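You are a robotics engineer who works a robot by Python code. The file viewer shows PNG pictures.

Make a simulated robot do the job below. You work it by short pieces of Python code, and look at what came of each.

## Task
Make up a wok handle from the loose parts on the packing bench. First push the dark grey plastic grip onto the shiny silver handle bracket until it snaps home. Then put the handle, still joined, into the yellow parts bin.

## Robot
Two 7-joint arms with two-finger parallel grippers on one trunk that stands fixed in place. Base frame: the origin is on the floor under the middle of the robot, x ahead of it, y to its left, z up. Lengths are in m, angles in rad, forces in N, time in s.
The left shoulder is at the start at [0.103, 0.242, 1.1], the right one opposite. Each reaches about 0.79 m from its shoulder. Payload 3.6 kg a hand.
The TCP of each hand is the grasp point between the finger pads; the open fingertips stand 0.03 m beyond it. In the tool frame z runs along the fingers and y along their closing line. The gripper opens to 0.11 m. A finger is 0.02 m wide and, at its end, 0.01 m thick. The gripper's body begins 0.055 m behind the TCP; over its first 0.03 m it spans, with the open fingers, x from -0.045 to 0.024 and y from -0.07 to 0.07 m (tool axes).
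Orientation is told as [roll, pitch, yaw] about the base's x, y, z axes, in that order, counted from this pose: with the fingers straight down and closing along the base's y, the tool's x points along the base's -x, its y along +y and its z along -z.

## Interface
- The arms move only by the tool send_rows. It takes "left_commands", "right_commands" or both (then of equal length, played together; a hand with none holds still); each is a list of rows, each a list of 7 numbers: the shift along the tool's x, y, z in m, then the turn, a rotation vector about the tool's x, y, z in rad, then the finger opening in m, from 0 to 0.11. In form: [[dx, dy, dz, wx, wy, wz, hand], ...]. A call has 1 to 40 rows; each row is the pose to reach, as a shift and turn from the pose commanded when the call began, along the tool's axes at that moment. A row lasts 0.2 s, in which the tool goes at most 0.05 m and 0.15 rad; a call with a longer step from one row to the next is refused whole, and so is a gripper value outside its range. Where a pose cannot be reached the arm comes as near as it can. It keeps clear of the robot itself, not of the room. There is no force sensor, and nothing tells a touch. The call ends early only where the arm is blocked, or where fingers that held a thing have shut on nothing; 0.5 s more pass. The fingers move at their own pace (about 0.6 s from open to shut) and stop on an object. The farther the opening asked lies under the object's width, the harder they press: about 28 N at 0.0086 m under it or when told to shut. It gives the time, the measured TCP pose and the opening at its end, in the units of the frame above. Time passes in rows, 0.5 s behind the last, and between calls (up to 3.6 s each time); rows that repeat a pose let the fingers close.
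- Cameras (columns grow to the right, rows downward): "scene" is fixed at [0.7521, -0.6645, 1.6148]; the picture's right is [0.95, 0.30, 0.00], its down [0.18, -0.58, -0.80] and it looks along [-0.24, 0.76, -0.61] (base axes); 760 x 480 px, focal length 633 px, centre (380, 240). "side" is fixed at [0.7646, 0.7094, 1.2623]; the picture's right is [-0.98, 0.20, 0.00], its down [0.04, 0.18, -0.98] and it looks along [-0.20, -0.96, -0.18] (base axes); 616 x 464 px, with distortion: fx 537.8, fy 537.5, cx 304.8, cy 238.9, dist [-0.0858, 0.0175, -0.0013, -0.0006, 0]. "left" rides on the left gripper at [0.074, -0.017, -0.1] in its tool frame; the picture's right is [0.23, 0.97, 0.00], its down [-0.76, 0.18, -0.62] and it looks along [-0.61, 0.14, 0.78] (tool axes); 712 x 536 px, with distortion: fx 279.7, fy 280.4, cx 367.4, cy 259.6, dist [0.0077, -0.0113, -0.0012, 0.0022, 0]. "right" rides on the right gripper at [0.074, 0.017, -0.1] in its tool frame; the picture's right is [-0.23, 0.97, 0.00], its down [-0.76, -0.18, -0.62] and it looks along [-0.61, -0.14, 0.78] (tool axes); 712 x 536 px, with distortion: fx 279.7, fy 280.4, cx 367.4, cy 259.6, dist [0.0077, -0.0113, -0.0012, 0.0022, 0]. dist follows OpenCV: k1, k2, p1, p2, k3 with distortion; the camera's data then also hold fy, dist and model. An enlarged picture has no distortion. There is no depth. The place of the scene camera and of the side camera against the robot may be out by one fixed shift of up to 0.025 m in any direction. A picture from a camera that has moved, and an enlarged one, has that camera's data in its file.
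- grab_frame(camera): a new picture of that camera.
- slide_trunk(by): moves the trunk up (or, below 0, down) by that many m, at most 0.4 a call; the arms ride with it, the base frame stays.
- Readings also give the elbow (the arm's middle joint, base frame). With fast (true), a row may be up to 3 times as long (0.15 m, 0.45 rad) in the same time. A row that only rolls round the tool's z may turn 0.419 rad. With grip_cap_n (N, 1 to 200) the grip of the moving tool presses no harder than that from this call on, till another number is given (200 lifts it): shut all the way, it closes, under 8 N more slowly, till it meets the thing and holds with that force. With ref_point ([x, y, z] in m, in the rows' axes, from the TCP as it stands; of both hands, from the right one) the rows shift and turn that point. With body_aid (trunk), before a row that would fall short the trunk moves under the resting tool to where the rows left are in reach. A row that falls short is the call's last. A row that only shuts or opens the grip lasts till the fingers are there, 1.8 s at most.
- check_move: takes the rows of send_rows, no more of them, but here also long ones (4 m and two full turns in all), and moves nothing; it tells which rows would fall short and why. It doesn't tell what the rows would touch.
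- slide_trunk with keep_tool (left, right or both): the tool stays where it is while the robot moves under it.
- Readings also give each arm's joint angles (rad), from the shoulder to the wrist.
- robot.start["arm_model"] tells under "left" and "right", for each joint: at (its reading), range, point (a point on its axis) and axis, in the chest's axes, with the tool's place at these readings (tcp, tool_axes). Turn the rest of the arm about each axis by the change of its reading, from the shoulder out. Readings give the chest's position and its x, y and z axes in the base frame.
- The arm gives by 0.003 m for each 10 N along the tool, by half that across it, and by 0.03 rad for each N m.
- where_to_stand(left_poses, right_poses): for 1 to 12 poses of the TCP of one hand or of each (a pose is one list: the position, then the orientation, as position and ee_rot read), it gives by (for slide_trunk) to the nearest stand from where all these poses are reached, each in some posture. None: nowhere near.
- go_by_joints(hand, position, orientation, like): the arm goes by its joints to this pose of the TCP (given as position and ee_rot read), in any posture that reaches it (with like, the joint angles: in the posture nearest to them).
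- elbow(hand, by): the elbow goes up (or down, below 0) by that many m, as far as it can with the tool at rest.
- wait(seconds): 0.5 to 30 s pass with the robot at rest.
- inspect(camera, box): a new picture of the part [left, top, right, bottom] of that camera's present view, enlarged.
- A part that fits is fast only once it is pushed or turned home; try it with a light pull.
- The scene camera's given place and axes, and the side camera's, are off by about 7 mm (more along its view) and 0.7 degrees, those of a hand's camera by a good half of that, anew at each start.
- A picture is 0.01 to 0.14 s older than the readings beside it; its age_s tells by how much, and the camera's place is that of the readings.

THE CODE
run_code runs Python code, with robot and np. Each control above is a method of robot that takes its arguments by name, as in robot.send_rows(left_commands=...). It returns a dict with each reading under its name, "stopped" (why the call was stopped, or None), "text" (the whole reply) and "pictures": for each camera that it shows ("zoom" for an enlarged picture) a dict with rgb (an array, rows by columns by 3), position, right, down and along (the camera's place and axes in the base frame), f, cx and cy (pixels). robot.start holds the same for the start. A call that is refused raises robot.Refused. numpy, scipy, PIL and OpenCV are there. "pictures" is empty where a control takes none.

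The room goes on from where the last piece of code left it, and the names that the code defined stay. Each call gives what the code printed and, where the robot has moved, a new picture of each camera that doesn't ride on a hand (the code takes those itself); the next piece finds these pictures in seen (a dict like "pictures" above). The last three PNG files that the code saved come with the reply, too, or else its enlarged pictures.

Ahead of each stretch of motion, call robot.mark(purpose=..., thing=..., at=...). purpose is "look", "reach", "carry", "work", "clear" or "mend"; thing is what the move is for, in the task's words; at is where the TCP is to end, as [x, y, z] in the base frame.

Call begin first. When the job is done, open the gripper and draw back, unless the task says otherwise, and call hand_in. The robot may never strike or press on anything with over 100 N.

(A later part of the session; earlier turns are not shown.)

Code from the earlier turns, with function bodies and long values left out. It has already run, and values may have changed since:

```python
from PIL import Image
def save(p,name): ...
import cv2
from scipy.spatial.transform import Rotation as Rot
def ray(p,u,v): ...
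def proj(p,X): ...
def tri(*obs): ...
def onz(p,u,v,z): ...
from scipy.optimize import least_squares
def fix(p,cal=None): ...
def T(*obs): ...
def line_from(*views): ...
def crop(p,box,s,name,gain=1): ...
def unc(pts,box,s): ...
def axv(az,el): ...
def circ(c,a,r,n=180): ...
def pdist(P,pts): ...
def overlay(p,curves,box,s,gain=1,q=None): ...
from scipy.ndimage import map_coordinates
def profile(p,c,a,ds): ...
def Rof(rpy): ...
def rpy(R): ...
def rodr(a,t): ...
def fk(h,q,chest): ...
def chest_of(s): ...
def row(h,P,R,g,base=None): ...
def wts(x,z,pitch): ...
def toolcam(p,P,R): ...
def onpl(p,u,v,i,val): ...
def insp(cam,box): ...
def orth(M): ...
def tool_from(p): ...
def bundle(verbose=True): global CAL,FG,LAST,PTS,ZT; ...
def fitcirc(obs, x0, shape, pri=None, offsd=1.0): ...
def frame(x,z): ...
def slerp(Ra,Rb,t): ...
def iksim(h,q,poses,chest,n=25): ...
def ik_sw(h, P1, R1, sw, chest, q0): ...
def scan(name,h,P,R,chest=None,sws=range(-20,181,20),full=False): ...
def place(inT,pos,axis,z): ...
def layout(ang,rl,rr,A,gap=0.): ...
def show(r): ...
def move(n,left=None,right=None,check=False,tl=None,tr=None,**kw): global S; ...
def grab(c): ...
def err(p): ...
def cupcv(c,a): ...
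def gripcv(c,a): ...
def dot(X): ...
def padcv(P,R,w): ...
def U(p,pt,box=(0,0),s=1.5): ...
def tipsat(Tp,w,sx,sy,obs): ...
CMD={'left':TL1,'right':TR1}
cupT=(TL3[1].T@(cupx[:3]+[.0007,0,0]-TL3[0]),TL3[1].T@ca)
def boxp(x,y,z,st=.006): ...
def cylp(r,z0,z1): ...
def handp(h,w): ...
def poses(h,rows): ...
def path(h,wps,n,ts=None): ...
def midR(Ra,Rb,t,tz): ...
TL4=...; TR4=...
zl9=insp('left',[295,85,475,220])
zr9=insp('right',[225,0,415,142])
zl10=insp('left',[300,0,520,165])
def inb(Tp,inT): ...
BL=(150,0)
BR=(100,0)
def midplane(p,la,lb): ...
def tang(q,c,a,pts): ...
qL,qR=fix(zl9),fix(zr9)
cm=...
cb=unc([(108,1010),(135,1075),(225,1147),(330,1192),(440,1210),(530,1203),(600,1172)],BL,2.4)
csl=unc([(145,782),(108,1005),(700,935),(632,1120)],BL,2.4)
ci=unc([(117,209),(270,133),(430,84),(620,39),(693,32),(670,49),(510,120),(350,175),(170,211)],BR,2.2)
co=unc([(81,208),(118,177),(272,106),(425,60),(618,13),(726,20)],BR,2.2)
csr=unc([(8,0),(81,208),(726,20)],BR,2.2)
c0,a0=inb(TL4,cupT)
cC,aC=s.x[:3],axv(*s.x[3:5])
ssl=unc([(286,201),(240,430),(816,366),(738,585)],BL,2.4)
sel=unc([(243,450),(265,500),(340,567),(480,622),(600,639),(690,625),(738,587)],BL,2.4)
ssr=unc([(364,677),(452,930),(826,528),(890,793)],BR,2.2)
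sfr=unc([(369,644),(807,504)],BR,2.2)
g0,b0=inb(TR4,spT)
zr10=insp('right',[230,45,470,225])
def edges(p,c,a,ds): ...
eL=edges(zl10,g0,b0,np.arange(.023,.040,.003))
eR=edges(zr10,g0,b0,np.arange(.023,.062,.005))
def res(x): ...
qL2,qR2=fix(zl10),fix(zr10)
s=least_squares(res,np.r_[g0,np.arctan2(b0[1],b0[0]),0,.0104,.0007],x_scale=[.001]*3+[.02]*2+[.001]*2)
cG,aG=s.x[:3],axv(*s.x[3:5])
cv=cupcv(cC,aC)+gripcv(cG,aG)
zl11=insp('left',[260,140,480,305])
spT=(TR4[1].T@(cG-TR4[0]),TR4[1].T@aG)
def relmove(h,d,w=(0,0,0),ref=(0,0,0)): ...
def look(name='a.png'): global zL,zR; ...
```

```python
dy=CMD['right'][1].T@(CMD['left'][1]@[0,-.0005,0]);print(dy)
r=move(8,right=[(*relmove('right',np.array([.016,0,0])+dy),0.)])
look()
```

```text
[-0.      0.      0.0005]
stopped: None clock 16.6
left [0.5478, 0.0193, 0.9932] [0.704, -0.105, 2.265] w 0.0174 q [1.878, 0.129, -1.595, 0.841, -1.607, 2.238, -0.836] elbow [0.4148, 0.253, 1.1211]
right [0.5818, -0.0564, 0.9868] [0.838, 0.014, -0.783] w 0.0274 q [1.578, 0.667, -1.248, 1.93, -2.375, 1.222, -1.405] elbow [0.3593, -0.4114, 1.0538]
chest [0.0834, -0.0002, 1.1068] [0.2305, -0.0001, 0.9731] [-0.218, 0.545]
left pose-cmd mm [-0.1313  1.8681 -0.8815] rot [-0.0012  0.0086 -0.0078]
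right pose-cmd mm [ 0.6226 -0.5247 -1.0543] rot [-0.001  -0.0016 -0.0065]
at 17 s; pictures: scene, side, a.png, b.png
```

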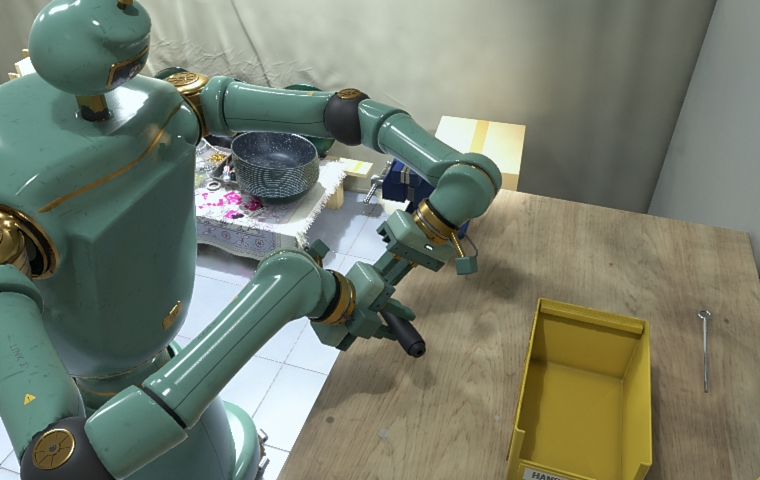

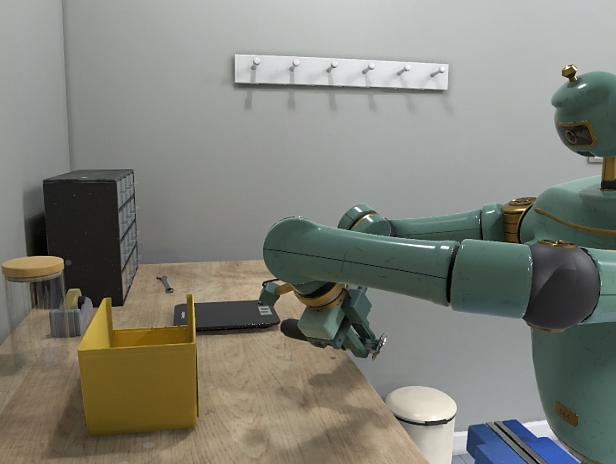

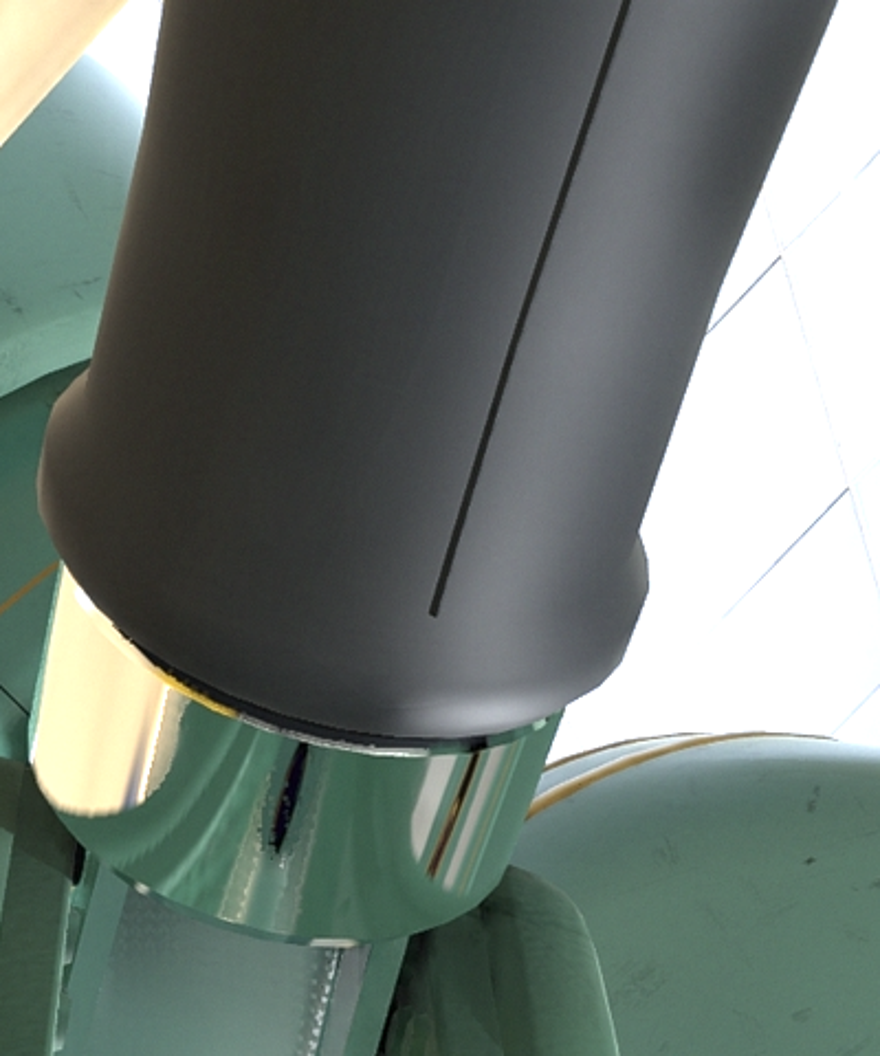

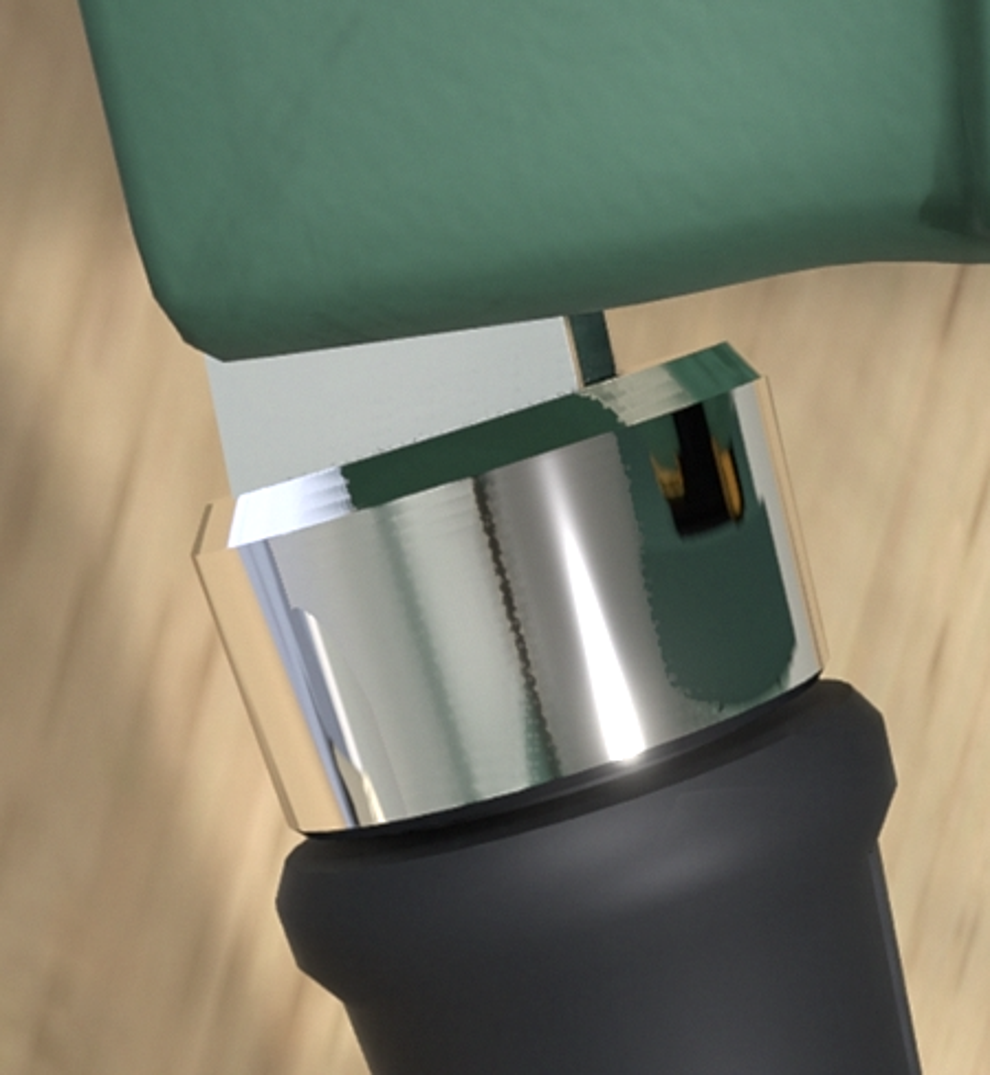

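```python
zR_a,zL_a=zR,zL
r=move(4,right=[(*relmove('right',[.005,0,0]),0.)])
look()
```

```text
stopped: None clock 17.7
left [0.5461, 0.0205, 0.9933] [0.709, -0.111, 2.257] w 0.0175 q [1.88, 0.129, -1.6, 0.843, -1.609, 2.246, -0.843] elbow [0.4123, 0.2534, 1.1231]
right [0.5805, -0.0553, 0.9865] [0.84, 0.009, -0.787] w 0.0274 q [1.58, 0.665, -1.251, 1.939, -2.389, 1.227, -1.393] elbow [0.3586, -0.4108, 1.0512]
chest [0.0834, -0.0002, 1.1068] [0.2305, -0.0001, 0.9731] [-0.218, 0.545]
left pose-cmd mm [-3.2376  5.0365 -1.0341] rot [ 0.0055  0.0137 -0.014 ]
right pose-cmd mm [ 3.7497 -2.8837 -0.6453] rot [-0.0063 -0.0053 -0.0099]
at 18 s; pictures: scene, side, a.png, b.png
```

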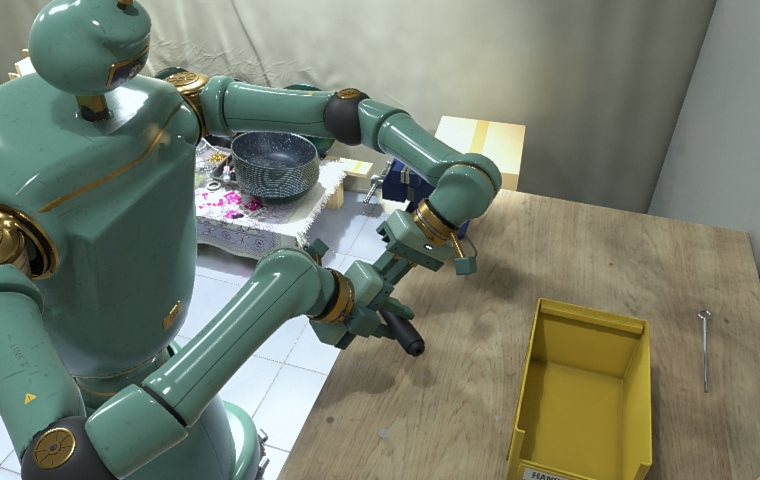

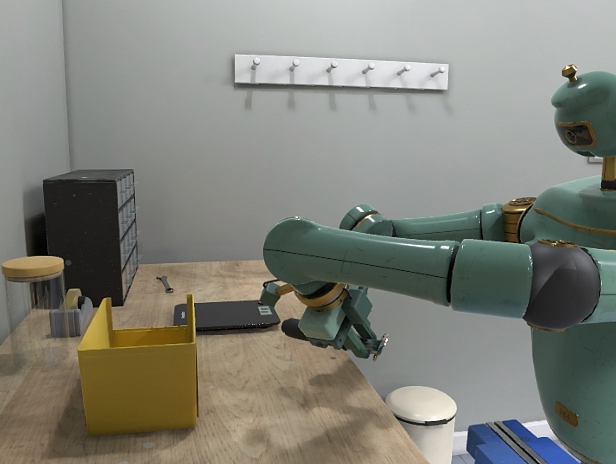

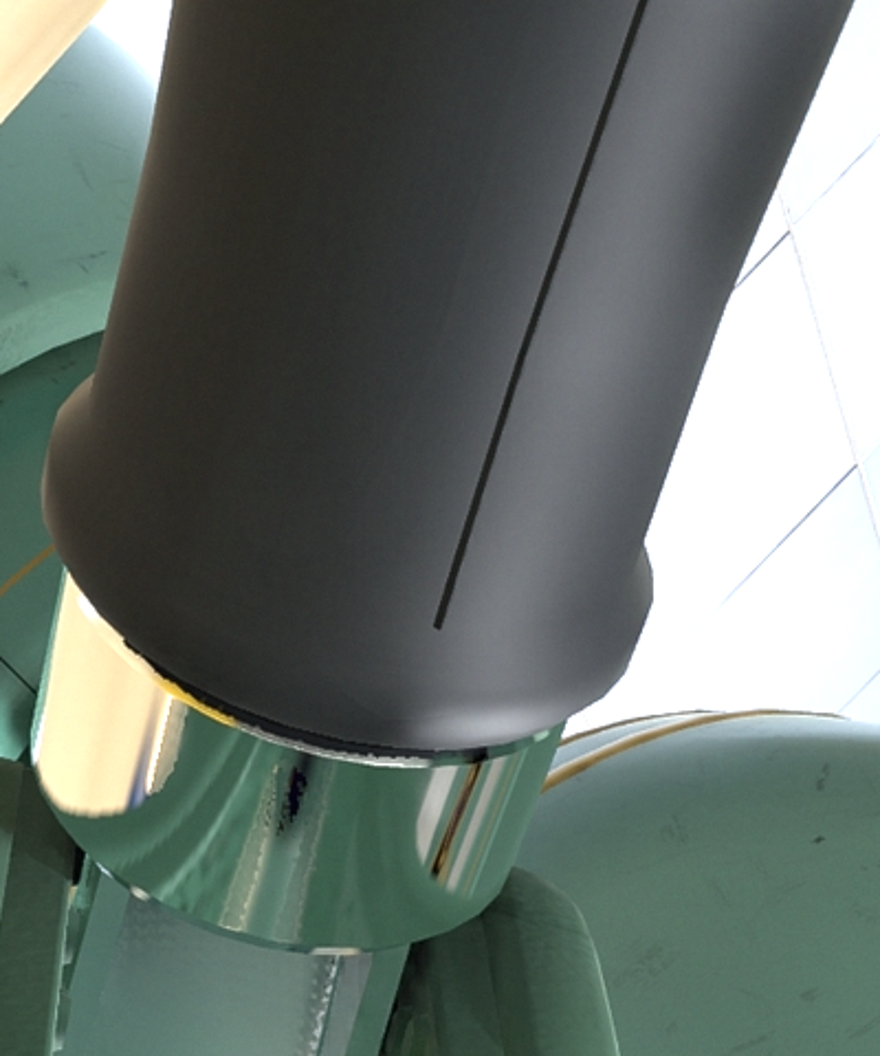

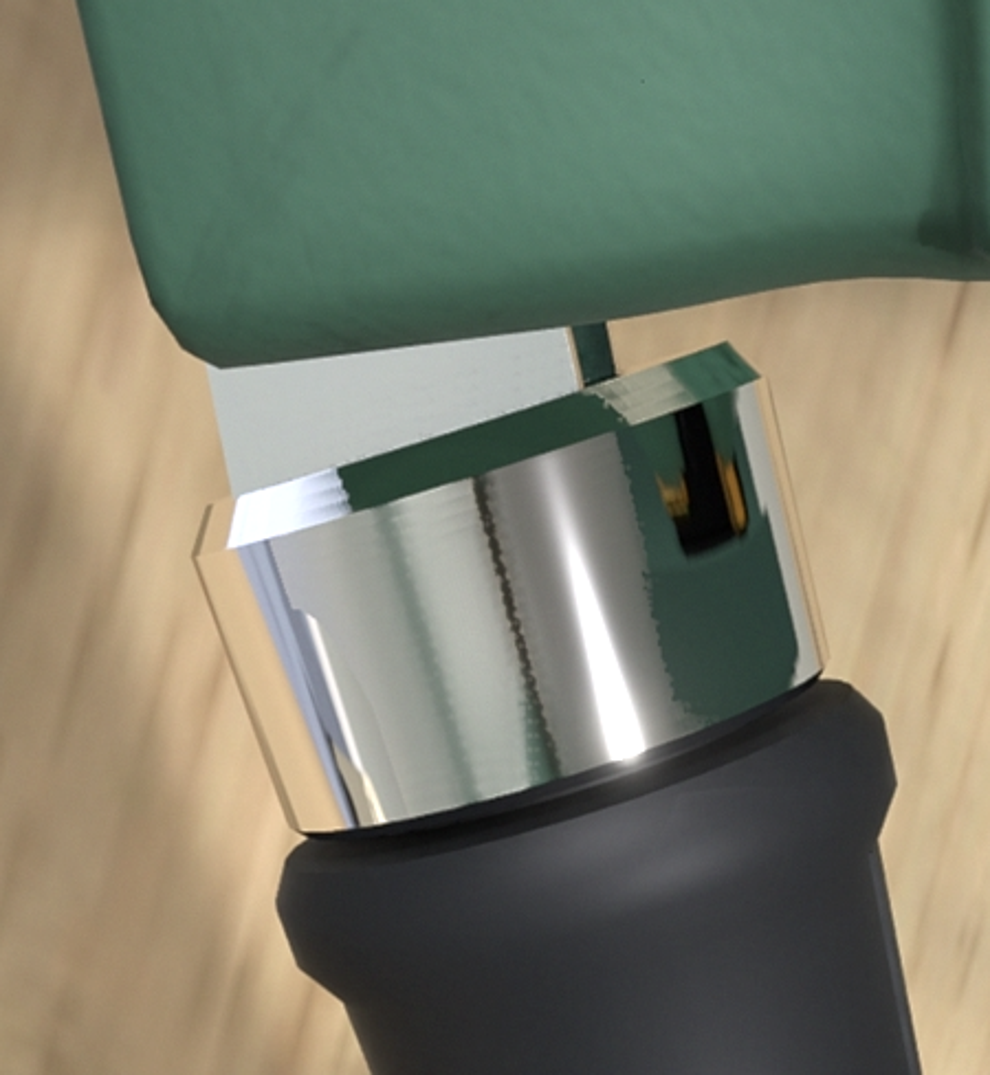

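```python
zR_b,zL_b=zR,zL
robot.mark(purpose='work',thing='light pull on the grip to check that it has snapped onto the bracket',at=relmove('right',[-.0115,0,0])[0].tolist())
r=move(6,right=[(*relmove('right',[-.0115,0,0]),0.)])
look()
```

```text
stopped: None clock 19.4
left [0.5484, 0.0184, 0.9937] [0.706, -0.1, 2.267] w 0.0174 q [1.878, 0.127, -1.59, 0.841, -1.606, 2.231, -0.829] elbow [0.4164, 0.2491, 1.1238]
right [0.5857, -0.0605, 0.9865] [0.837, 0.017, -0.777] w 0.0274 q [1.574, 0.675, -1.244, 1.92, -2.353, 1.21, -1.429] elbow [0.3569, -0.4129, 1.0555]
chest [0.0834, -0.0002, 1.1068] [0.2305, -0.0001, 0.9731] [-0.218, 0.545]
left pose-cmd mm [-0.2696  2.9202 -0.8705] rot [-0.0008  0.0051 -0.0045]
right pose-cmd mm [ 0.2294 -0.0467 -0.5798] rot [ 0.0001 -0.0004 -0.0011]
at 19 s; pictures: scene, side, a.png, b.png
```

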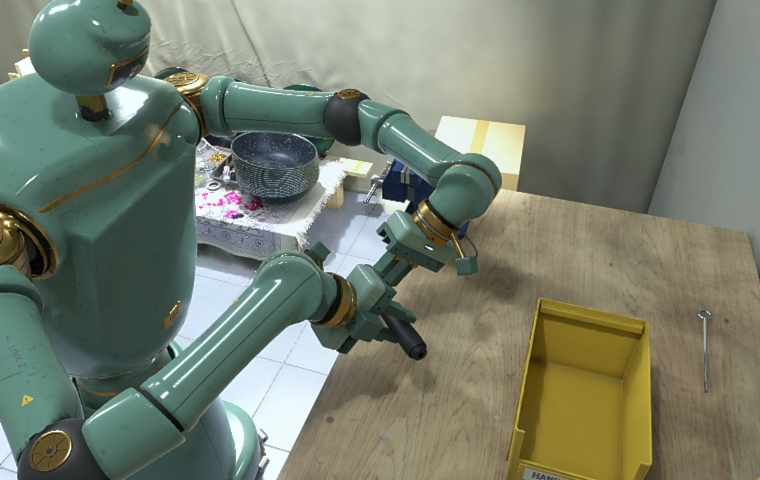

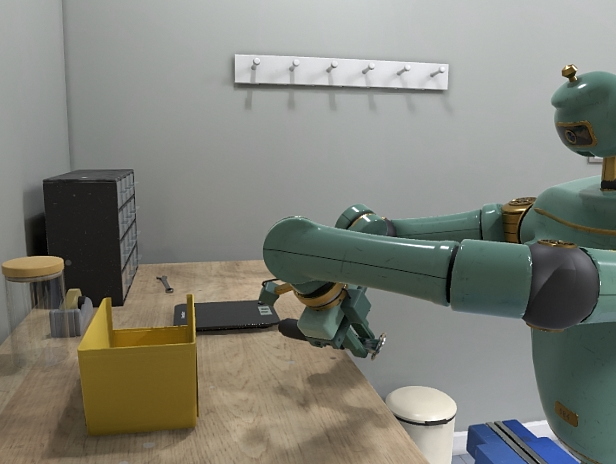

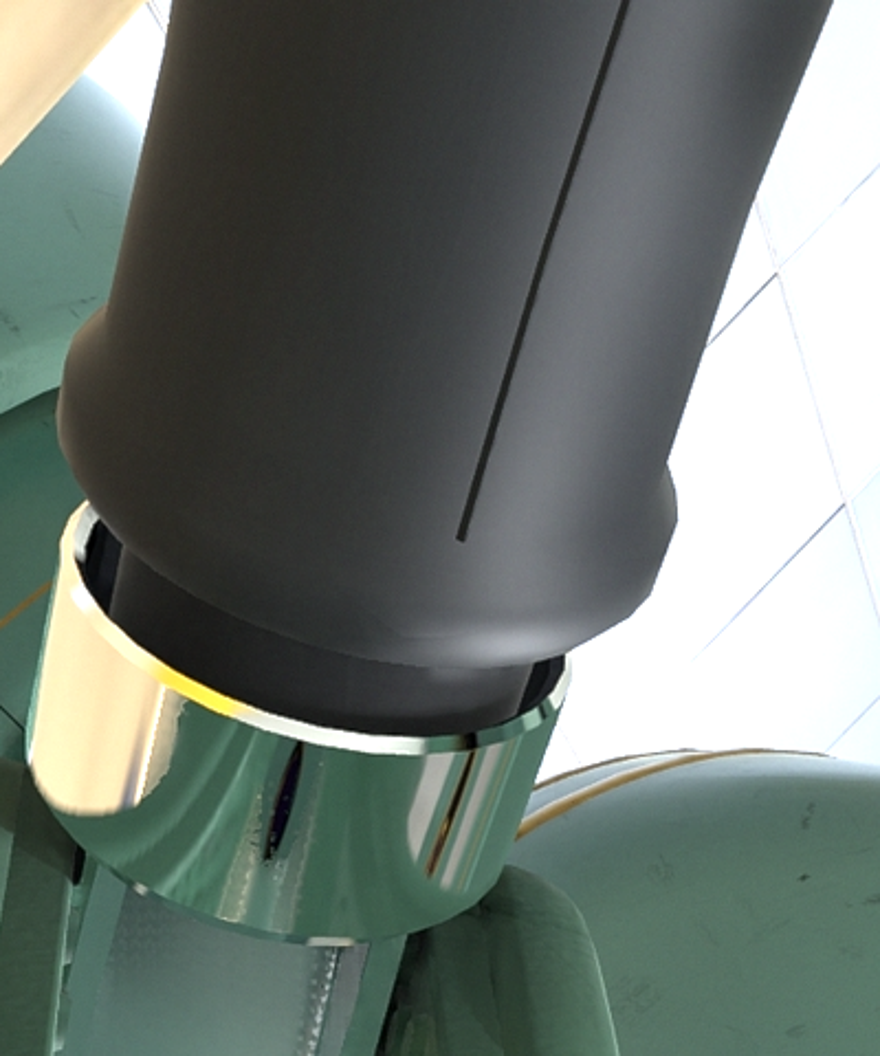

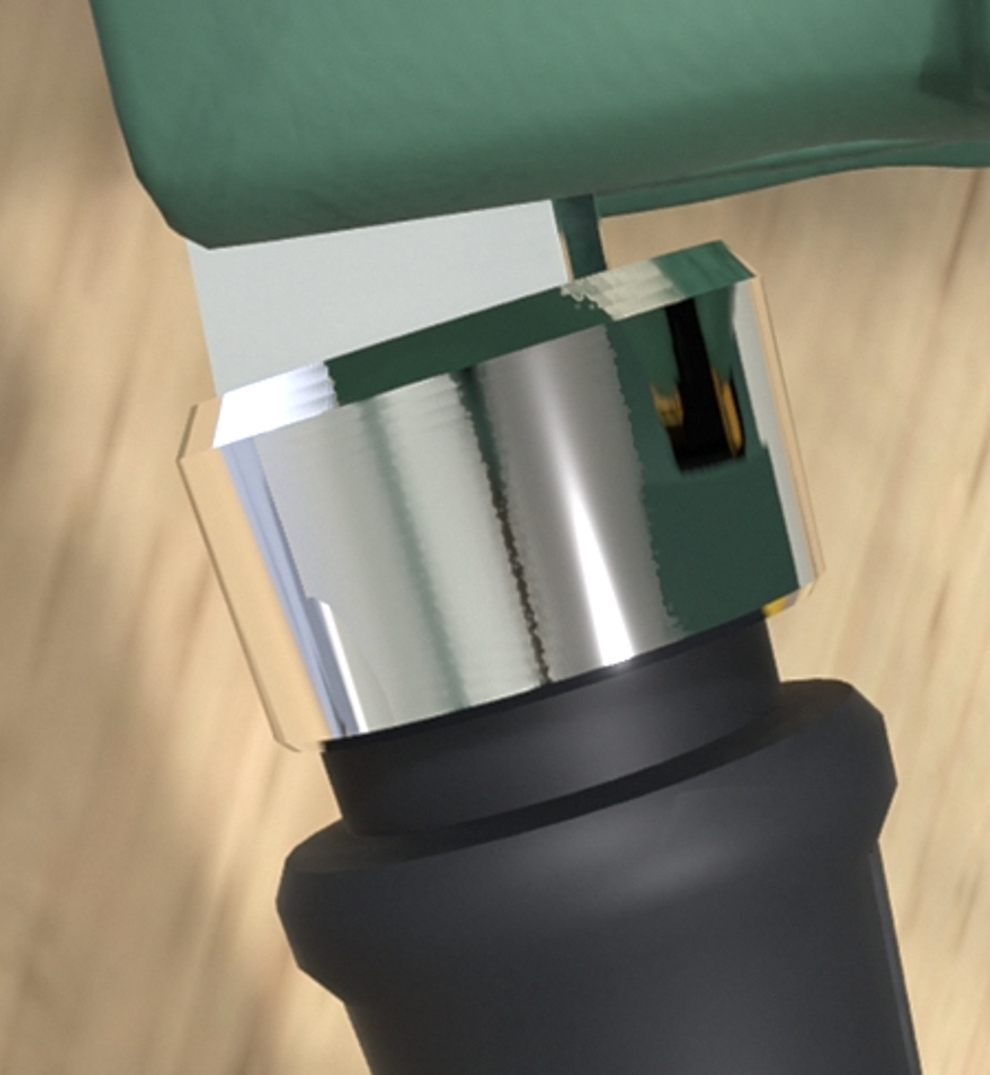

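```python
zR_c,zL_c=zR,zL
qT=toolcam(fix(zR_b),*tool_from(zR_b));B=(150,50)
def axial(pt,rad):
    o,d=ray(qT,*unc([pt],B,2.2)[0]);c,a=spT;w=o-c;wp=w-a*(w@a);dp=d-a*(d@a)
    t=min(np.roots([dp@dp,2*wp@dp,wp@wp-rad**2]).real);return round(-((w+t*d)@a)*1000,2)
print('spigot base',axial((570,794),.0104),'collar face edge',axial((575,808),.0135))
print('cup cyl end seated',axial((560,777),.01288),'free',axial((540,686),.01288),'cup back edge seated',axial((475,478),.01288))
print('entering: cyl end',axial((480,471),.01288),'rim',axial((486,489),.0122))
Image.fromarray(np.vstack([overlay(z,[],(260,320,570,470),3.5,3.2) for z in(zR_a,zR_b,zR_c)])).save('a.png')
```

```text
spigot base 11.7 collar face edge 11.83
cup cyl end seated 10.66 free 7.34 cup back edge seated 0.07
entering: cyl end -0.09 rim 0.53
at 19 s; pictures: a.png
```

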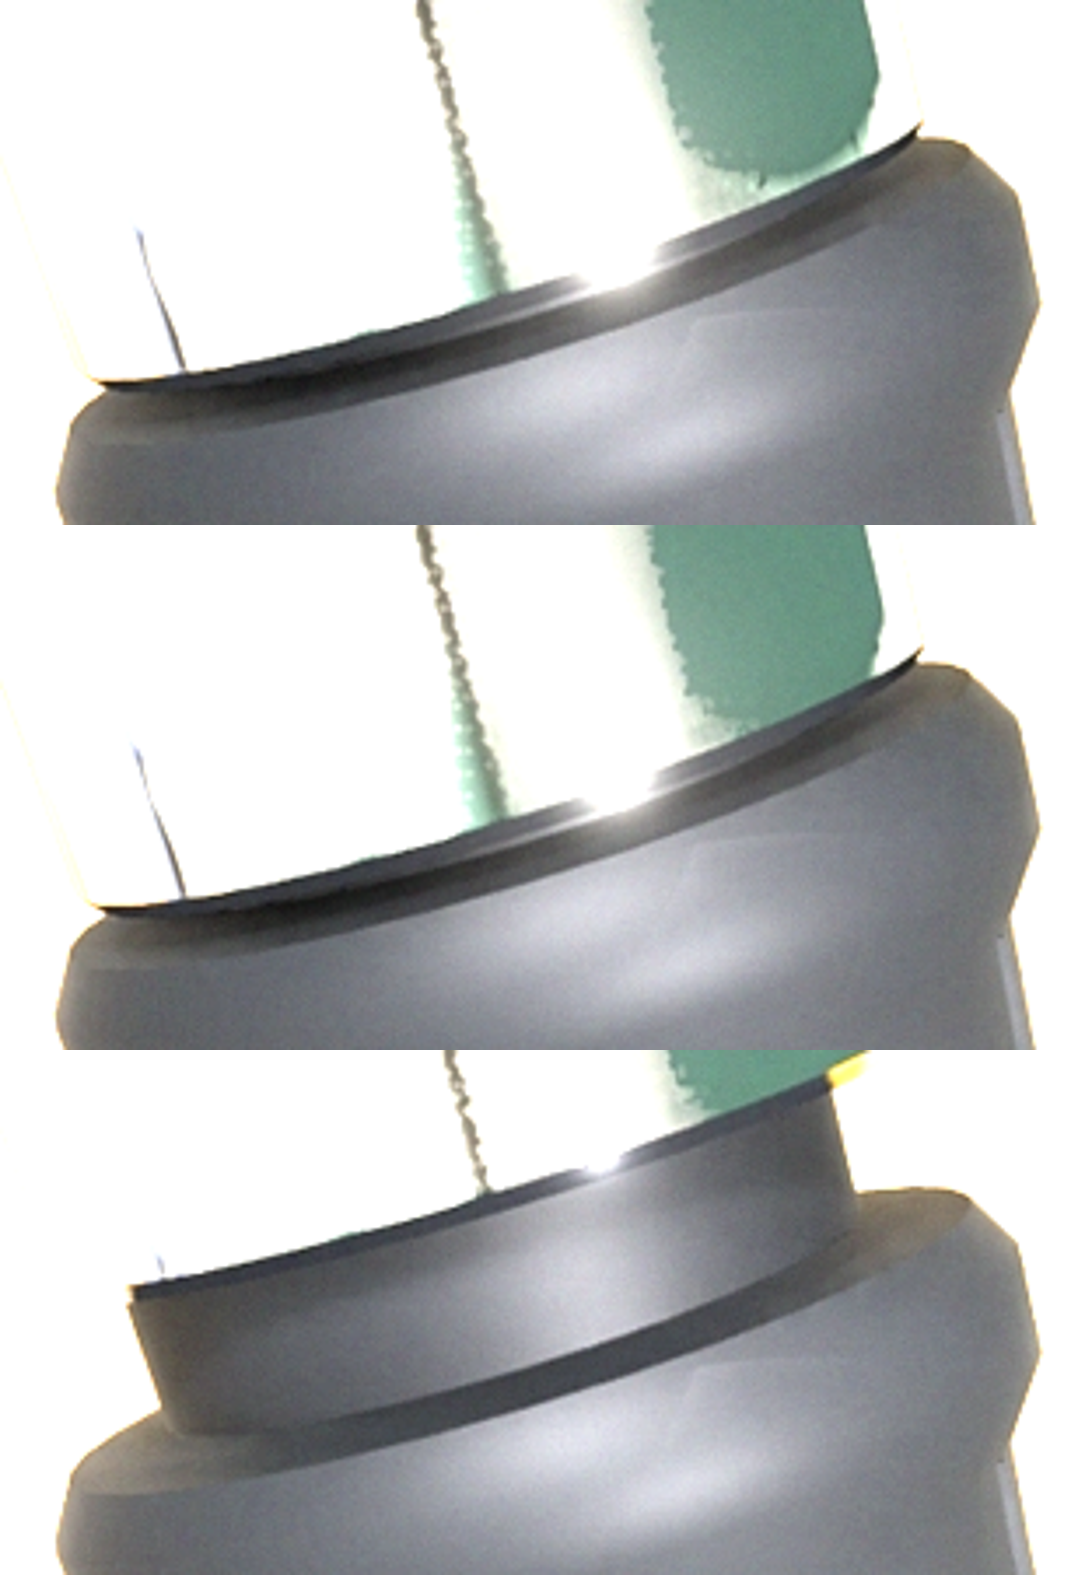

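```python
robot.mark(purpose='mend',thing='draw the dark grey plastic grip clear of the bracket, as the pull freed it',at=relmove('right',[-.021,0,0])[0].tolist())
r=move(5,right=[(*relmove('right',[-.021,.0002,.0001]),0.)])
zL=insp('left',[295,85,475,220]);zR=insp('right',[225,0,415,142]);err(zL);err(zR)
Image.fromarray(overlay(zL,[],(150,0,560,539),2.0,1.6)).save('a.png');Image.fromarray(overlay(zR,[],(100,0,600,539),2.0,1.4)).save('b.png')
```

```text
stopped: None clock 20.7
left [0.5483, 0.0184, 0.9937] [0.706, -0.1, 2.267] w 0.0174 q [1.878, 0.127, -1.59, 0.84, -1.606, 2.231, -0.827] elbow [0.4164, 0.2491, 1.1238]
right [0.6019, -0.074, 0.9865] [0.84, 0.016, -0.779] w 0.0274 q [1.571, 0.688, -1.234, 1.862, -2.299, 1.18, -1.497] elbow [0.3571, -0.4185, 1.0519]
chest [0.0833, -0.0002, 1.1068] [0.2305, -0.0001, 0.9731] [-0.218, 0.545]
left pose-cmd mm [-0.3276  2.9481 -0.8725] rot [-0.0007  0.006  -0.0038]
right pose-cmd mm [-0.1039  1.7657 -0.6742] rot [-0.0003  0.0012 -0.0027]
at 21 s; pictures: scene, side, a.png, b.png
```

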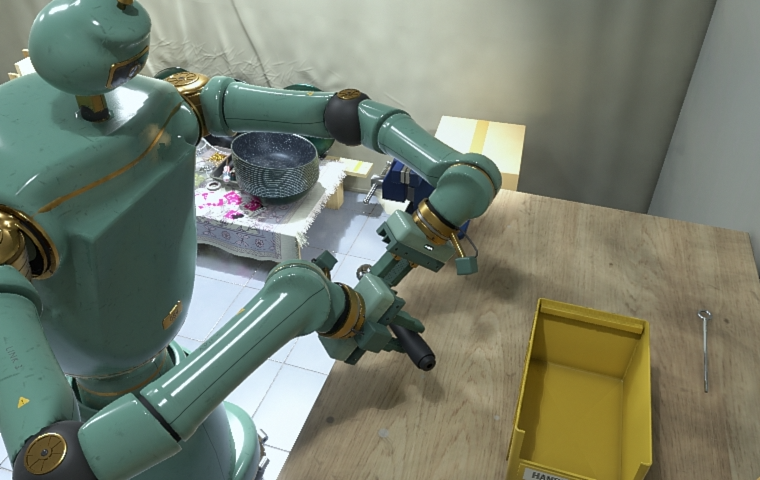

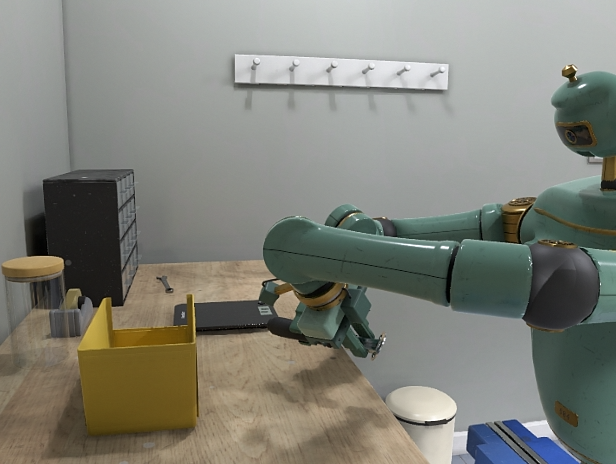

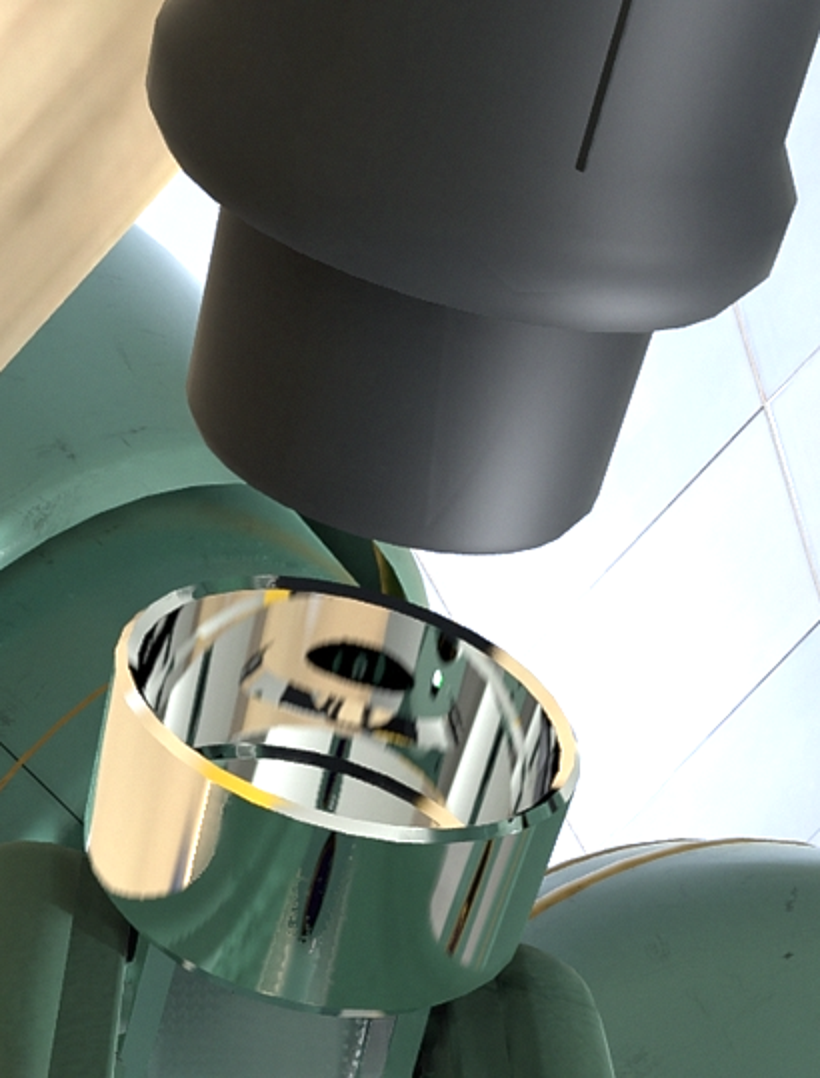

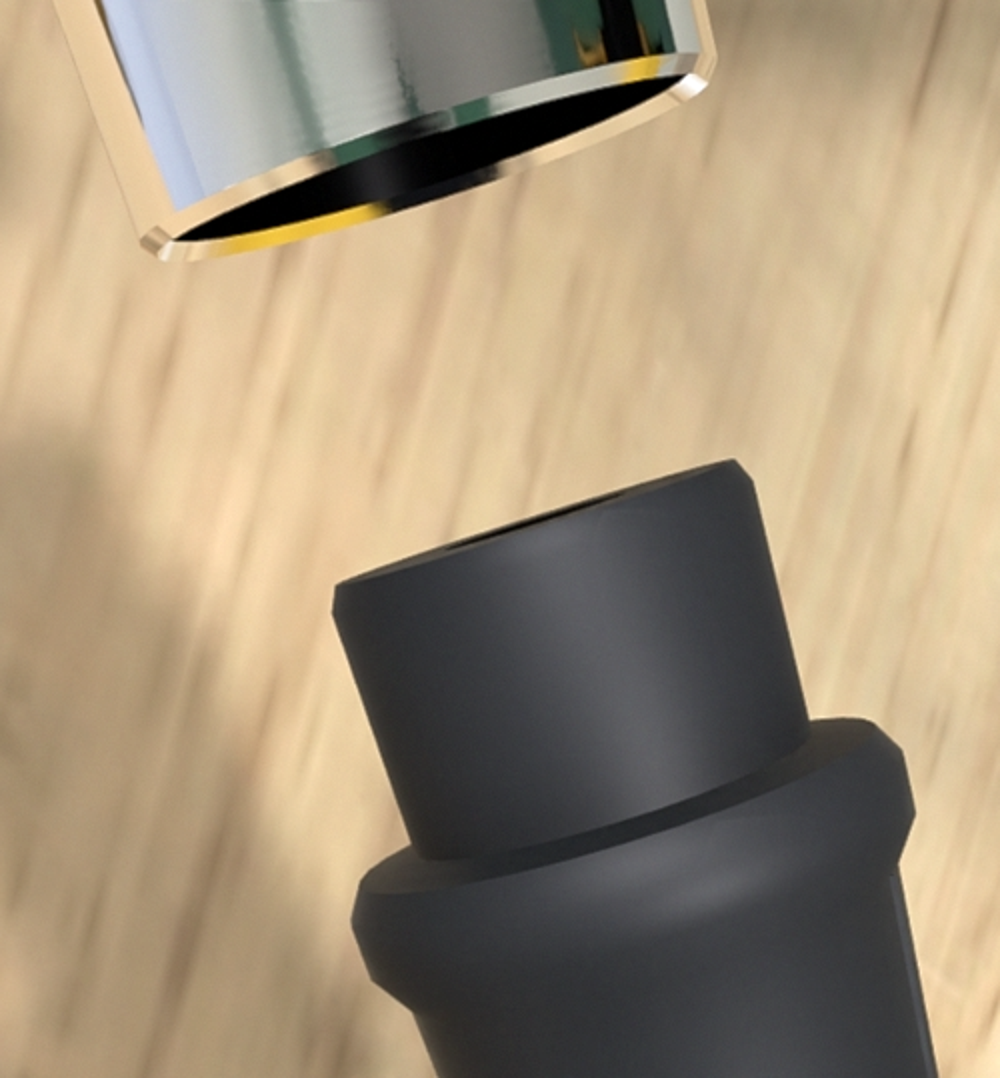

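```python
def lat(p,pts,box,s,zax):
    q=toolcam(fix(p),*tool_from(p));a,b=unc(pts,box,s);o,d1=ray(q,*a);_,d2=ray(q,*b);d=d1+d2;return ((o+d*(zax-o[2])/d[2])*1000).round(2)
print('R cup',lat(zR,[(140,241),(718,58)],BR,2,.0212),'spigot',lat(zR,[(332,615),(753,480)],BR,2,.0212))
print('L cup back',lat(zL,[(84,845),(520,935)],BL,2,.0226),'cup',lat(zL,[(116,652),(578,775)],BL,2,.0212),'spigot',lat(zL,[(187,385),(595,505)],BL,2,.0194),lat(zL,[(220,207),(652,332)],BL,2,.0184))
```

```text
R cup [80.12 -0.42 21.2 ] spigot [65.25 -0.43 21.2 ]
L cup back [14.   -0.17 22.6 ] cup [25.22 -0.38 21.2 ] spigot [39.55 -1.83 19.4 ] [47.82 -1.92 18.4 ]
at 21 s; pictures: none, as the robot has not moved
```

```python
B=(180,0)
print('entering: cup',lat(zL_a,[(68,540),(577,680)],B,2.2,.0212),'spigot',lat(zL_a,[(160,393),(592,519)],B,2.2,.020),'body',lat(zL_a,[(146,147),(733,318)],B,2.2,.0188))
print('seat1: cup back',lat(zL_a,[(29,750),(511,850)],B,2.2,.0226),'body',lat(zL_a,[(90,372),(640,530)],B,2.2,.0203),lat(zL_a,[(162,0),(760,190)],B,2.2,.018))
print('seat2: cup back',lat(zL_a,[(31,750),(513,850)],B,2.2,.0226),'body',lat(zL_a,[(94,376),(645,544)],B,2.2,.0203),lat(zL_a,[(173,0),(776,190)],B,2.2,.018))
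print('freed: cup',lat(zL_a,[(61,540),(569,682)],B,2.2,.0212),'body',lat(zL_a,[(104,308),(667,463)],B,2.2,.0198),lat(zL_a,[(167,0),(759,190)],B,2.2,.018))
B=(150,50)
print('R entering',lat(zR_a,[(198,547),(773,378)],B,2.2,.0212),'seat',lat(zR_a,[(293,827),(828,668)],B,2.2,.0212),lat(zR_a,[(192,556),(767,378)],B,2.2,.0212),'freed',lat(zR_a,[(280,742),(823,572)],B,2.2,.0212),'body',lat(zR_a,[(344,1002),(878,843)],B,2.2,.0212))
```

```text
entering: cup [25.37 -0.06 21.2 ] spigot [33.52  0.37 20.  ] body [43.81  0.41 18.8 ]
seat1: cup back [14.36 -0.04 22.6 ] body [33.54 -0.12 20.3 ] [49.37 -0.28 18.  ]
seat2: cup back [14.39  0.06 22.6 ] body [33.18  0.19 20.3 ] [49.5   0.26 18.  ]
freed: cup [25.24 -0.4  21.2 ] body [36.75 -0.04 19.8 ] [49.39 -0.2  18.  ]
R entering [66.28 -0.13 21.2 ] seat [55.13 -0.42 21.2 ] [66.19 -0.45 21.2 ] freed [58.67  0.31 21.2 ] body [47.45 -0.41 21.2 ]
at 21 s; pictures: none, as the robot has not moved
```

```python
robot.mark(purpose='work',thing='push the dark grey plastic grip onto the silver handle bracket until it snaps home',at=relmove('right',[.032,0,0])[0].tolist())
r=move(8,right=[(*relmove('right',[.021,0,-.0005]),0.)])
look()
```

```text
stopped: None clock 22.8
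left [0.5484, 0.0183, 0.9937] [0.706, -0.1, 2.267] w 0.0174 q [1.878, 0.127, -1.59, 0.84, -1.606, 2.231, -0.827] elbow [0.4164, 0.2491, 1.1238]
right [0.5861, -0.0617, 0.9869] [0.838, 0.016, -0.779] w 0.0274 q [1.578, 0.672, -1.244, 1.918, -2.351, 1.21, -1.428] elbow [0.3584, -0.4145, 1.0523]
chest [0.0834, -0.0002, 1.1068] [0.2305, -0.0001, 0.9731] [-0.218, 0.545]
left pose-cmd mm [-0.3337  2.9496 -0.8603] rot [-0.0008  0.0061 -0.0038]
right pose-cmd mm [ 0.7186  1.4443 -0.6185] rot [-0.0016 -0.      0.    ]
at 23 s; pictures: scene, side, a.png, b.png
```

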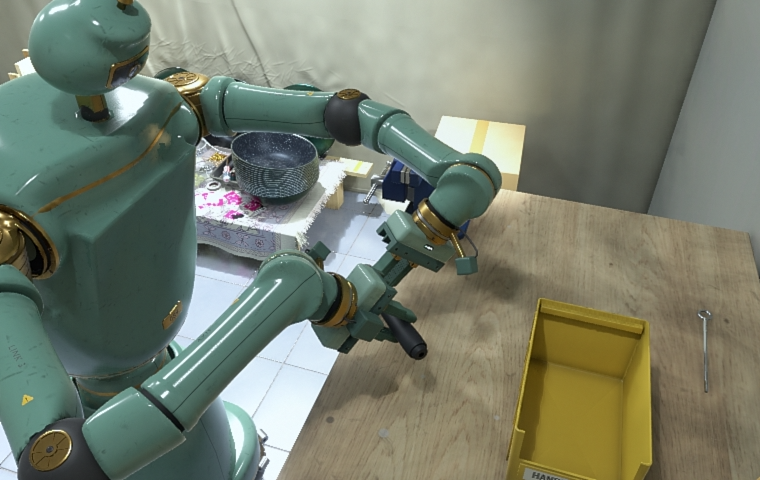

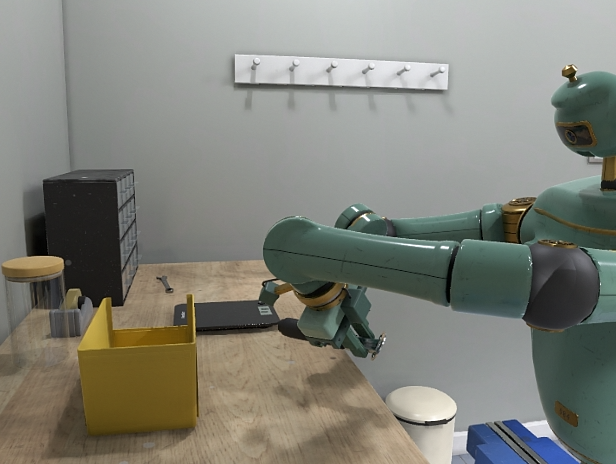

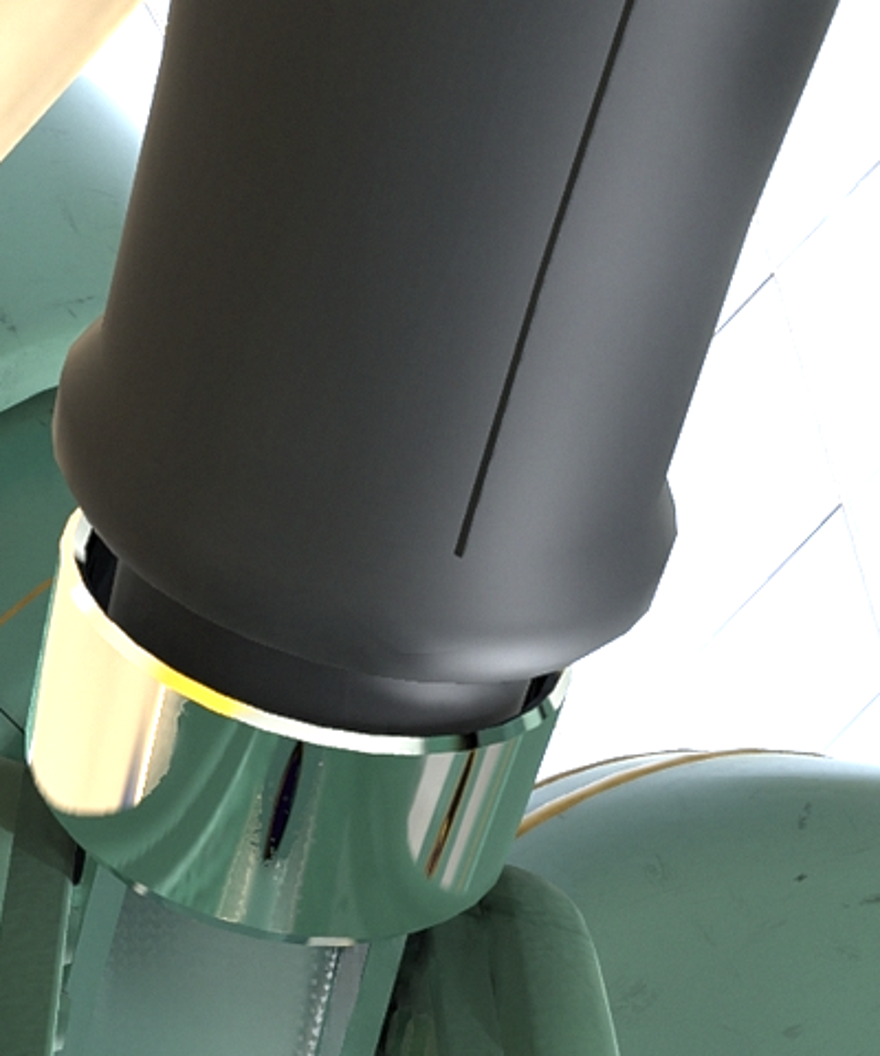

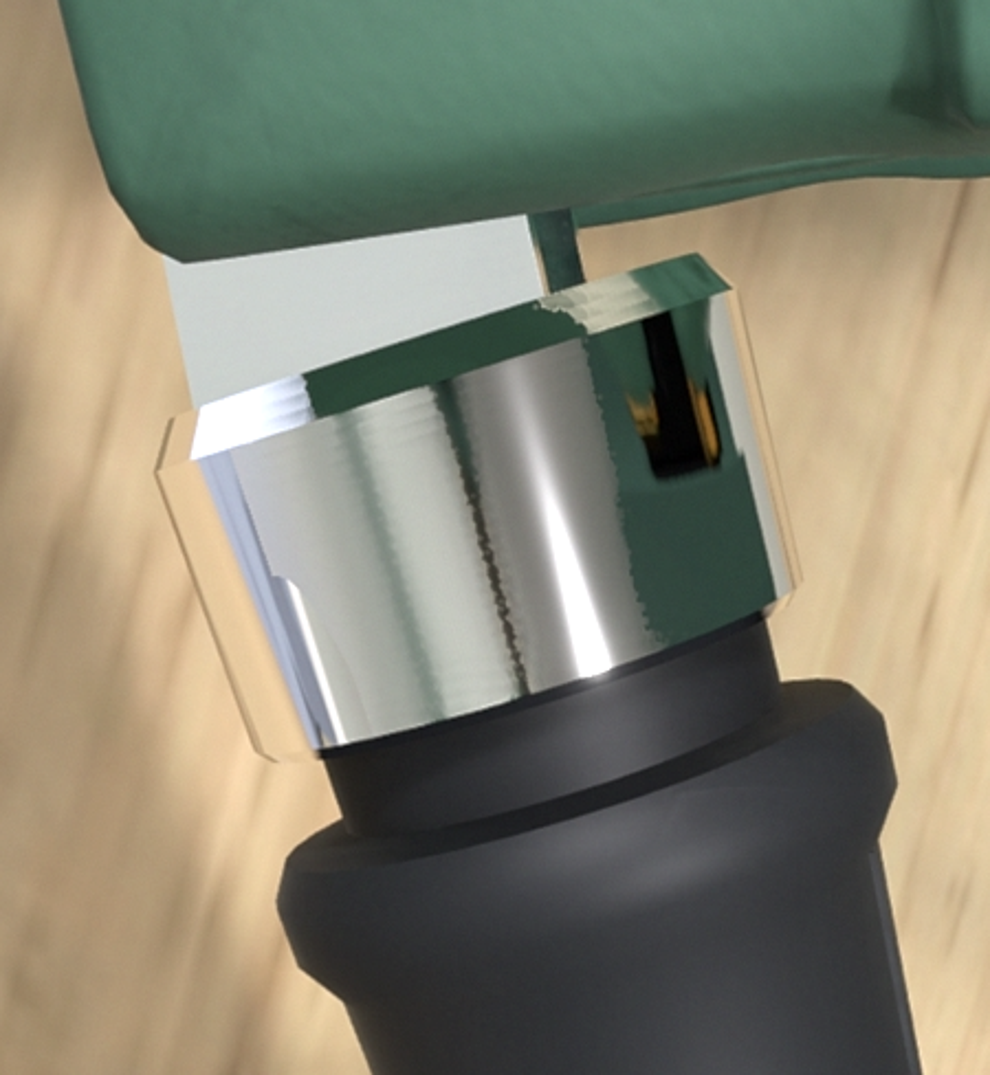

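```python
r=move(7,right=[(*relmove('right',[.0135,-.0001,.0003]),0.)])
look();zR_d,zL_d=zR,zL
Image.fromarray(np.vstack([overlay(z,[],(260,320,570,470),3.5,3.2) for z in(zR_b,zR_d)])).save('c.png')
```

```text
stopped: None clock 24.4
left [0.5478, 0.0204, 0.993] [0.71, -0.113, 2.26] w 0.0175 q [1.88, 0.131, -1.6, 0.845, -1.607, 2.248, -0.838] elbow [0.416, 0.2534, 1.1222]
right [0.5798, -0.0552, 0.9878] [0.838, 0.004, -0.787] w 0.0274 q [1.583, 0.665, -1.255, 1.944, -2.393, 1.232, -1.389] elbow [0.3614, -0.4109, 1.055]
chest [0.0834, -0.0002, 1.1068] [0.2305, -0.0001, 0.9731] [-0.218, 0.545]
left pose-cmd mm [-2.6683  3.7381  0.157 ] rot [ 0.0059  0.0172 -0.0111]
right pose-cmd mm [ 4.0134 -2.8526  0.9723] rot [-0.0095 -0.007  -0.0101]
at 24 s; pictures: scene, side, a.png, b.png, c.png
```

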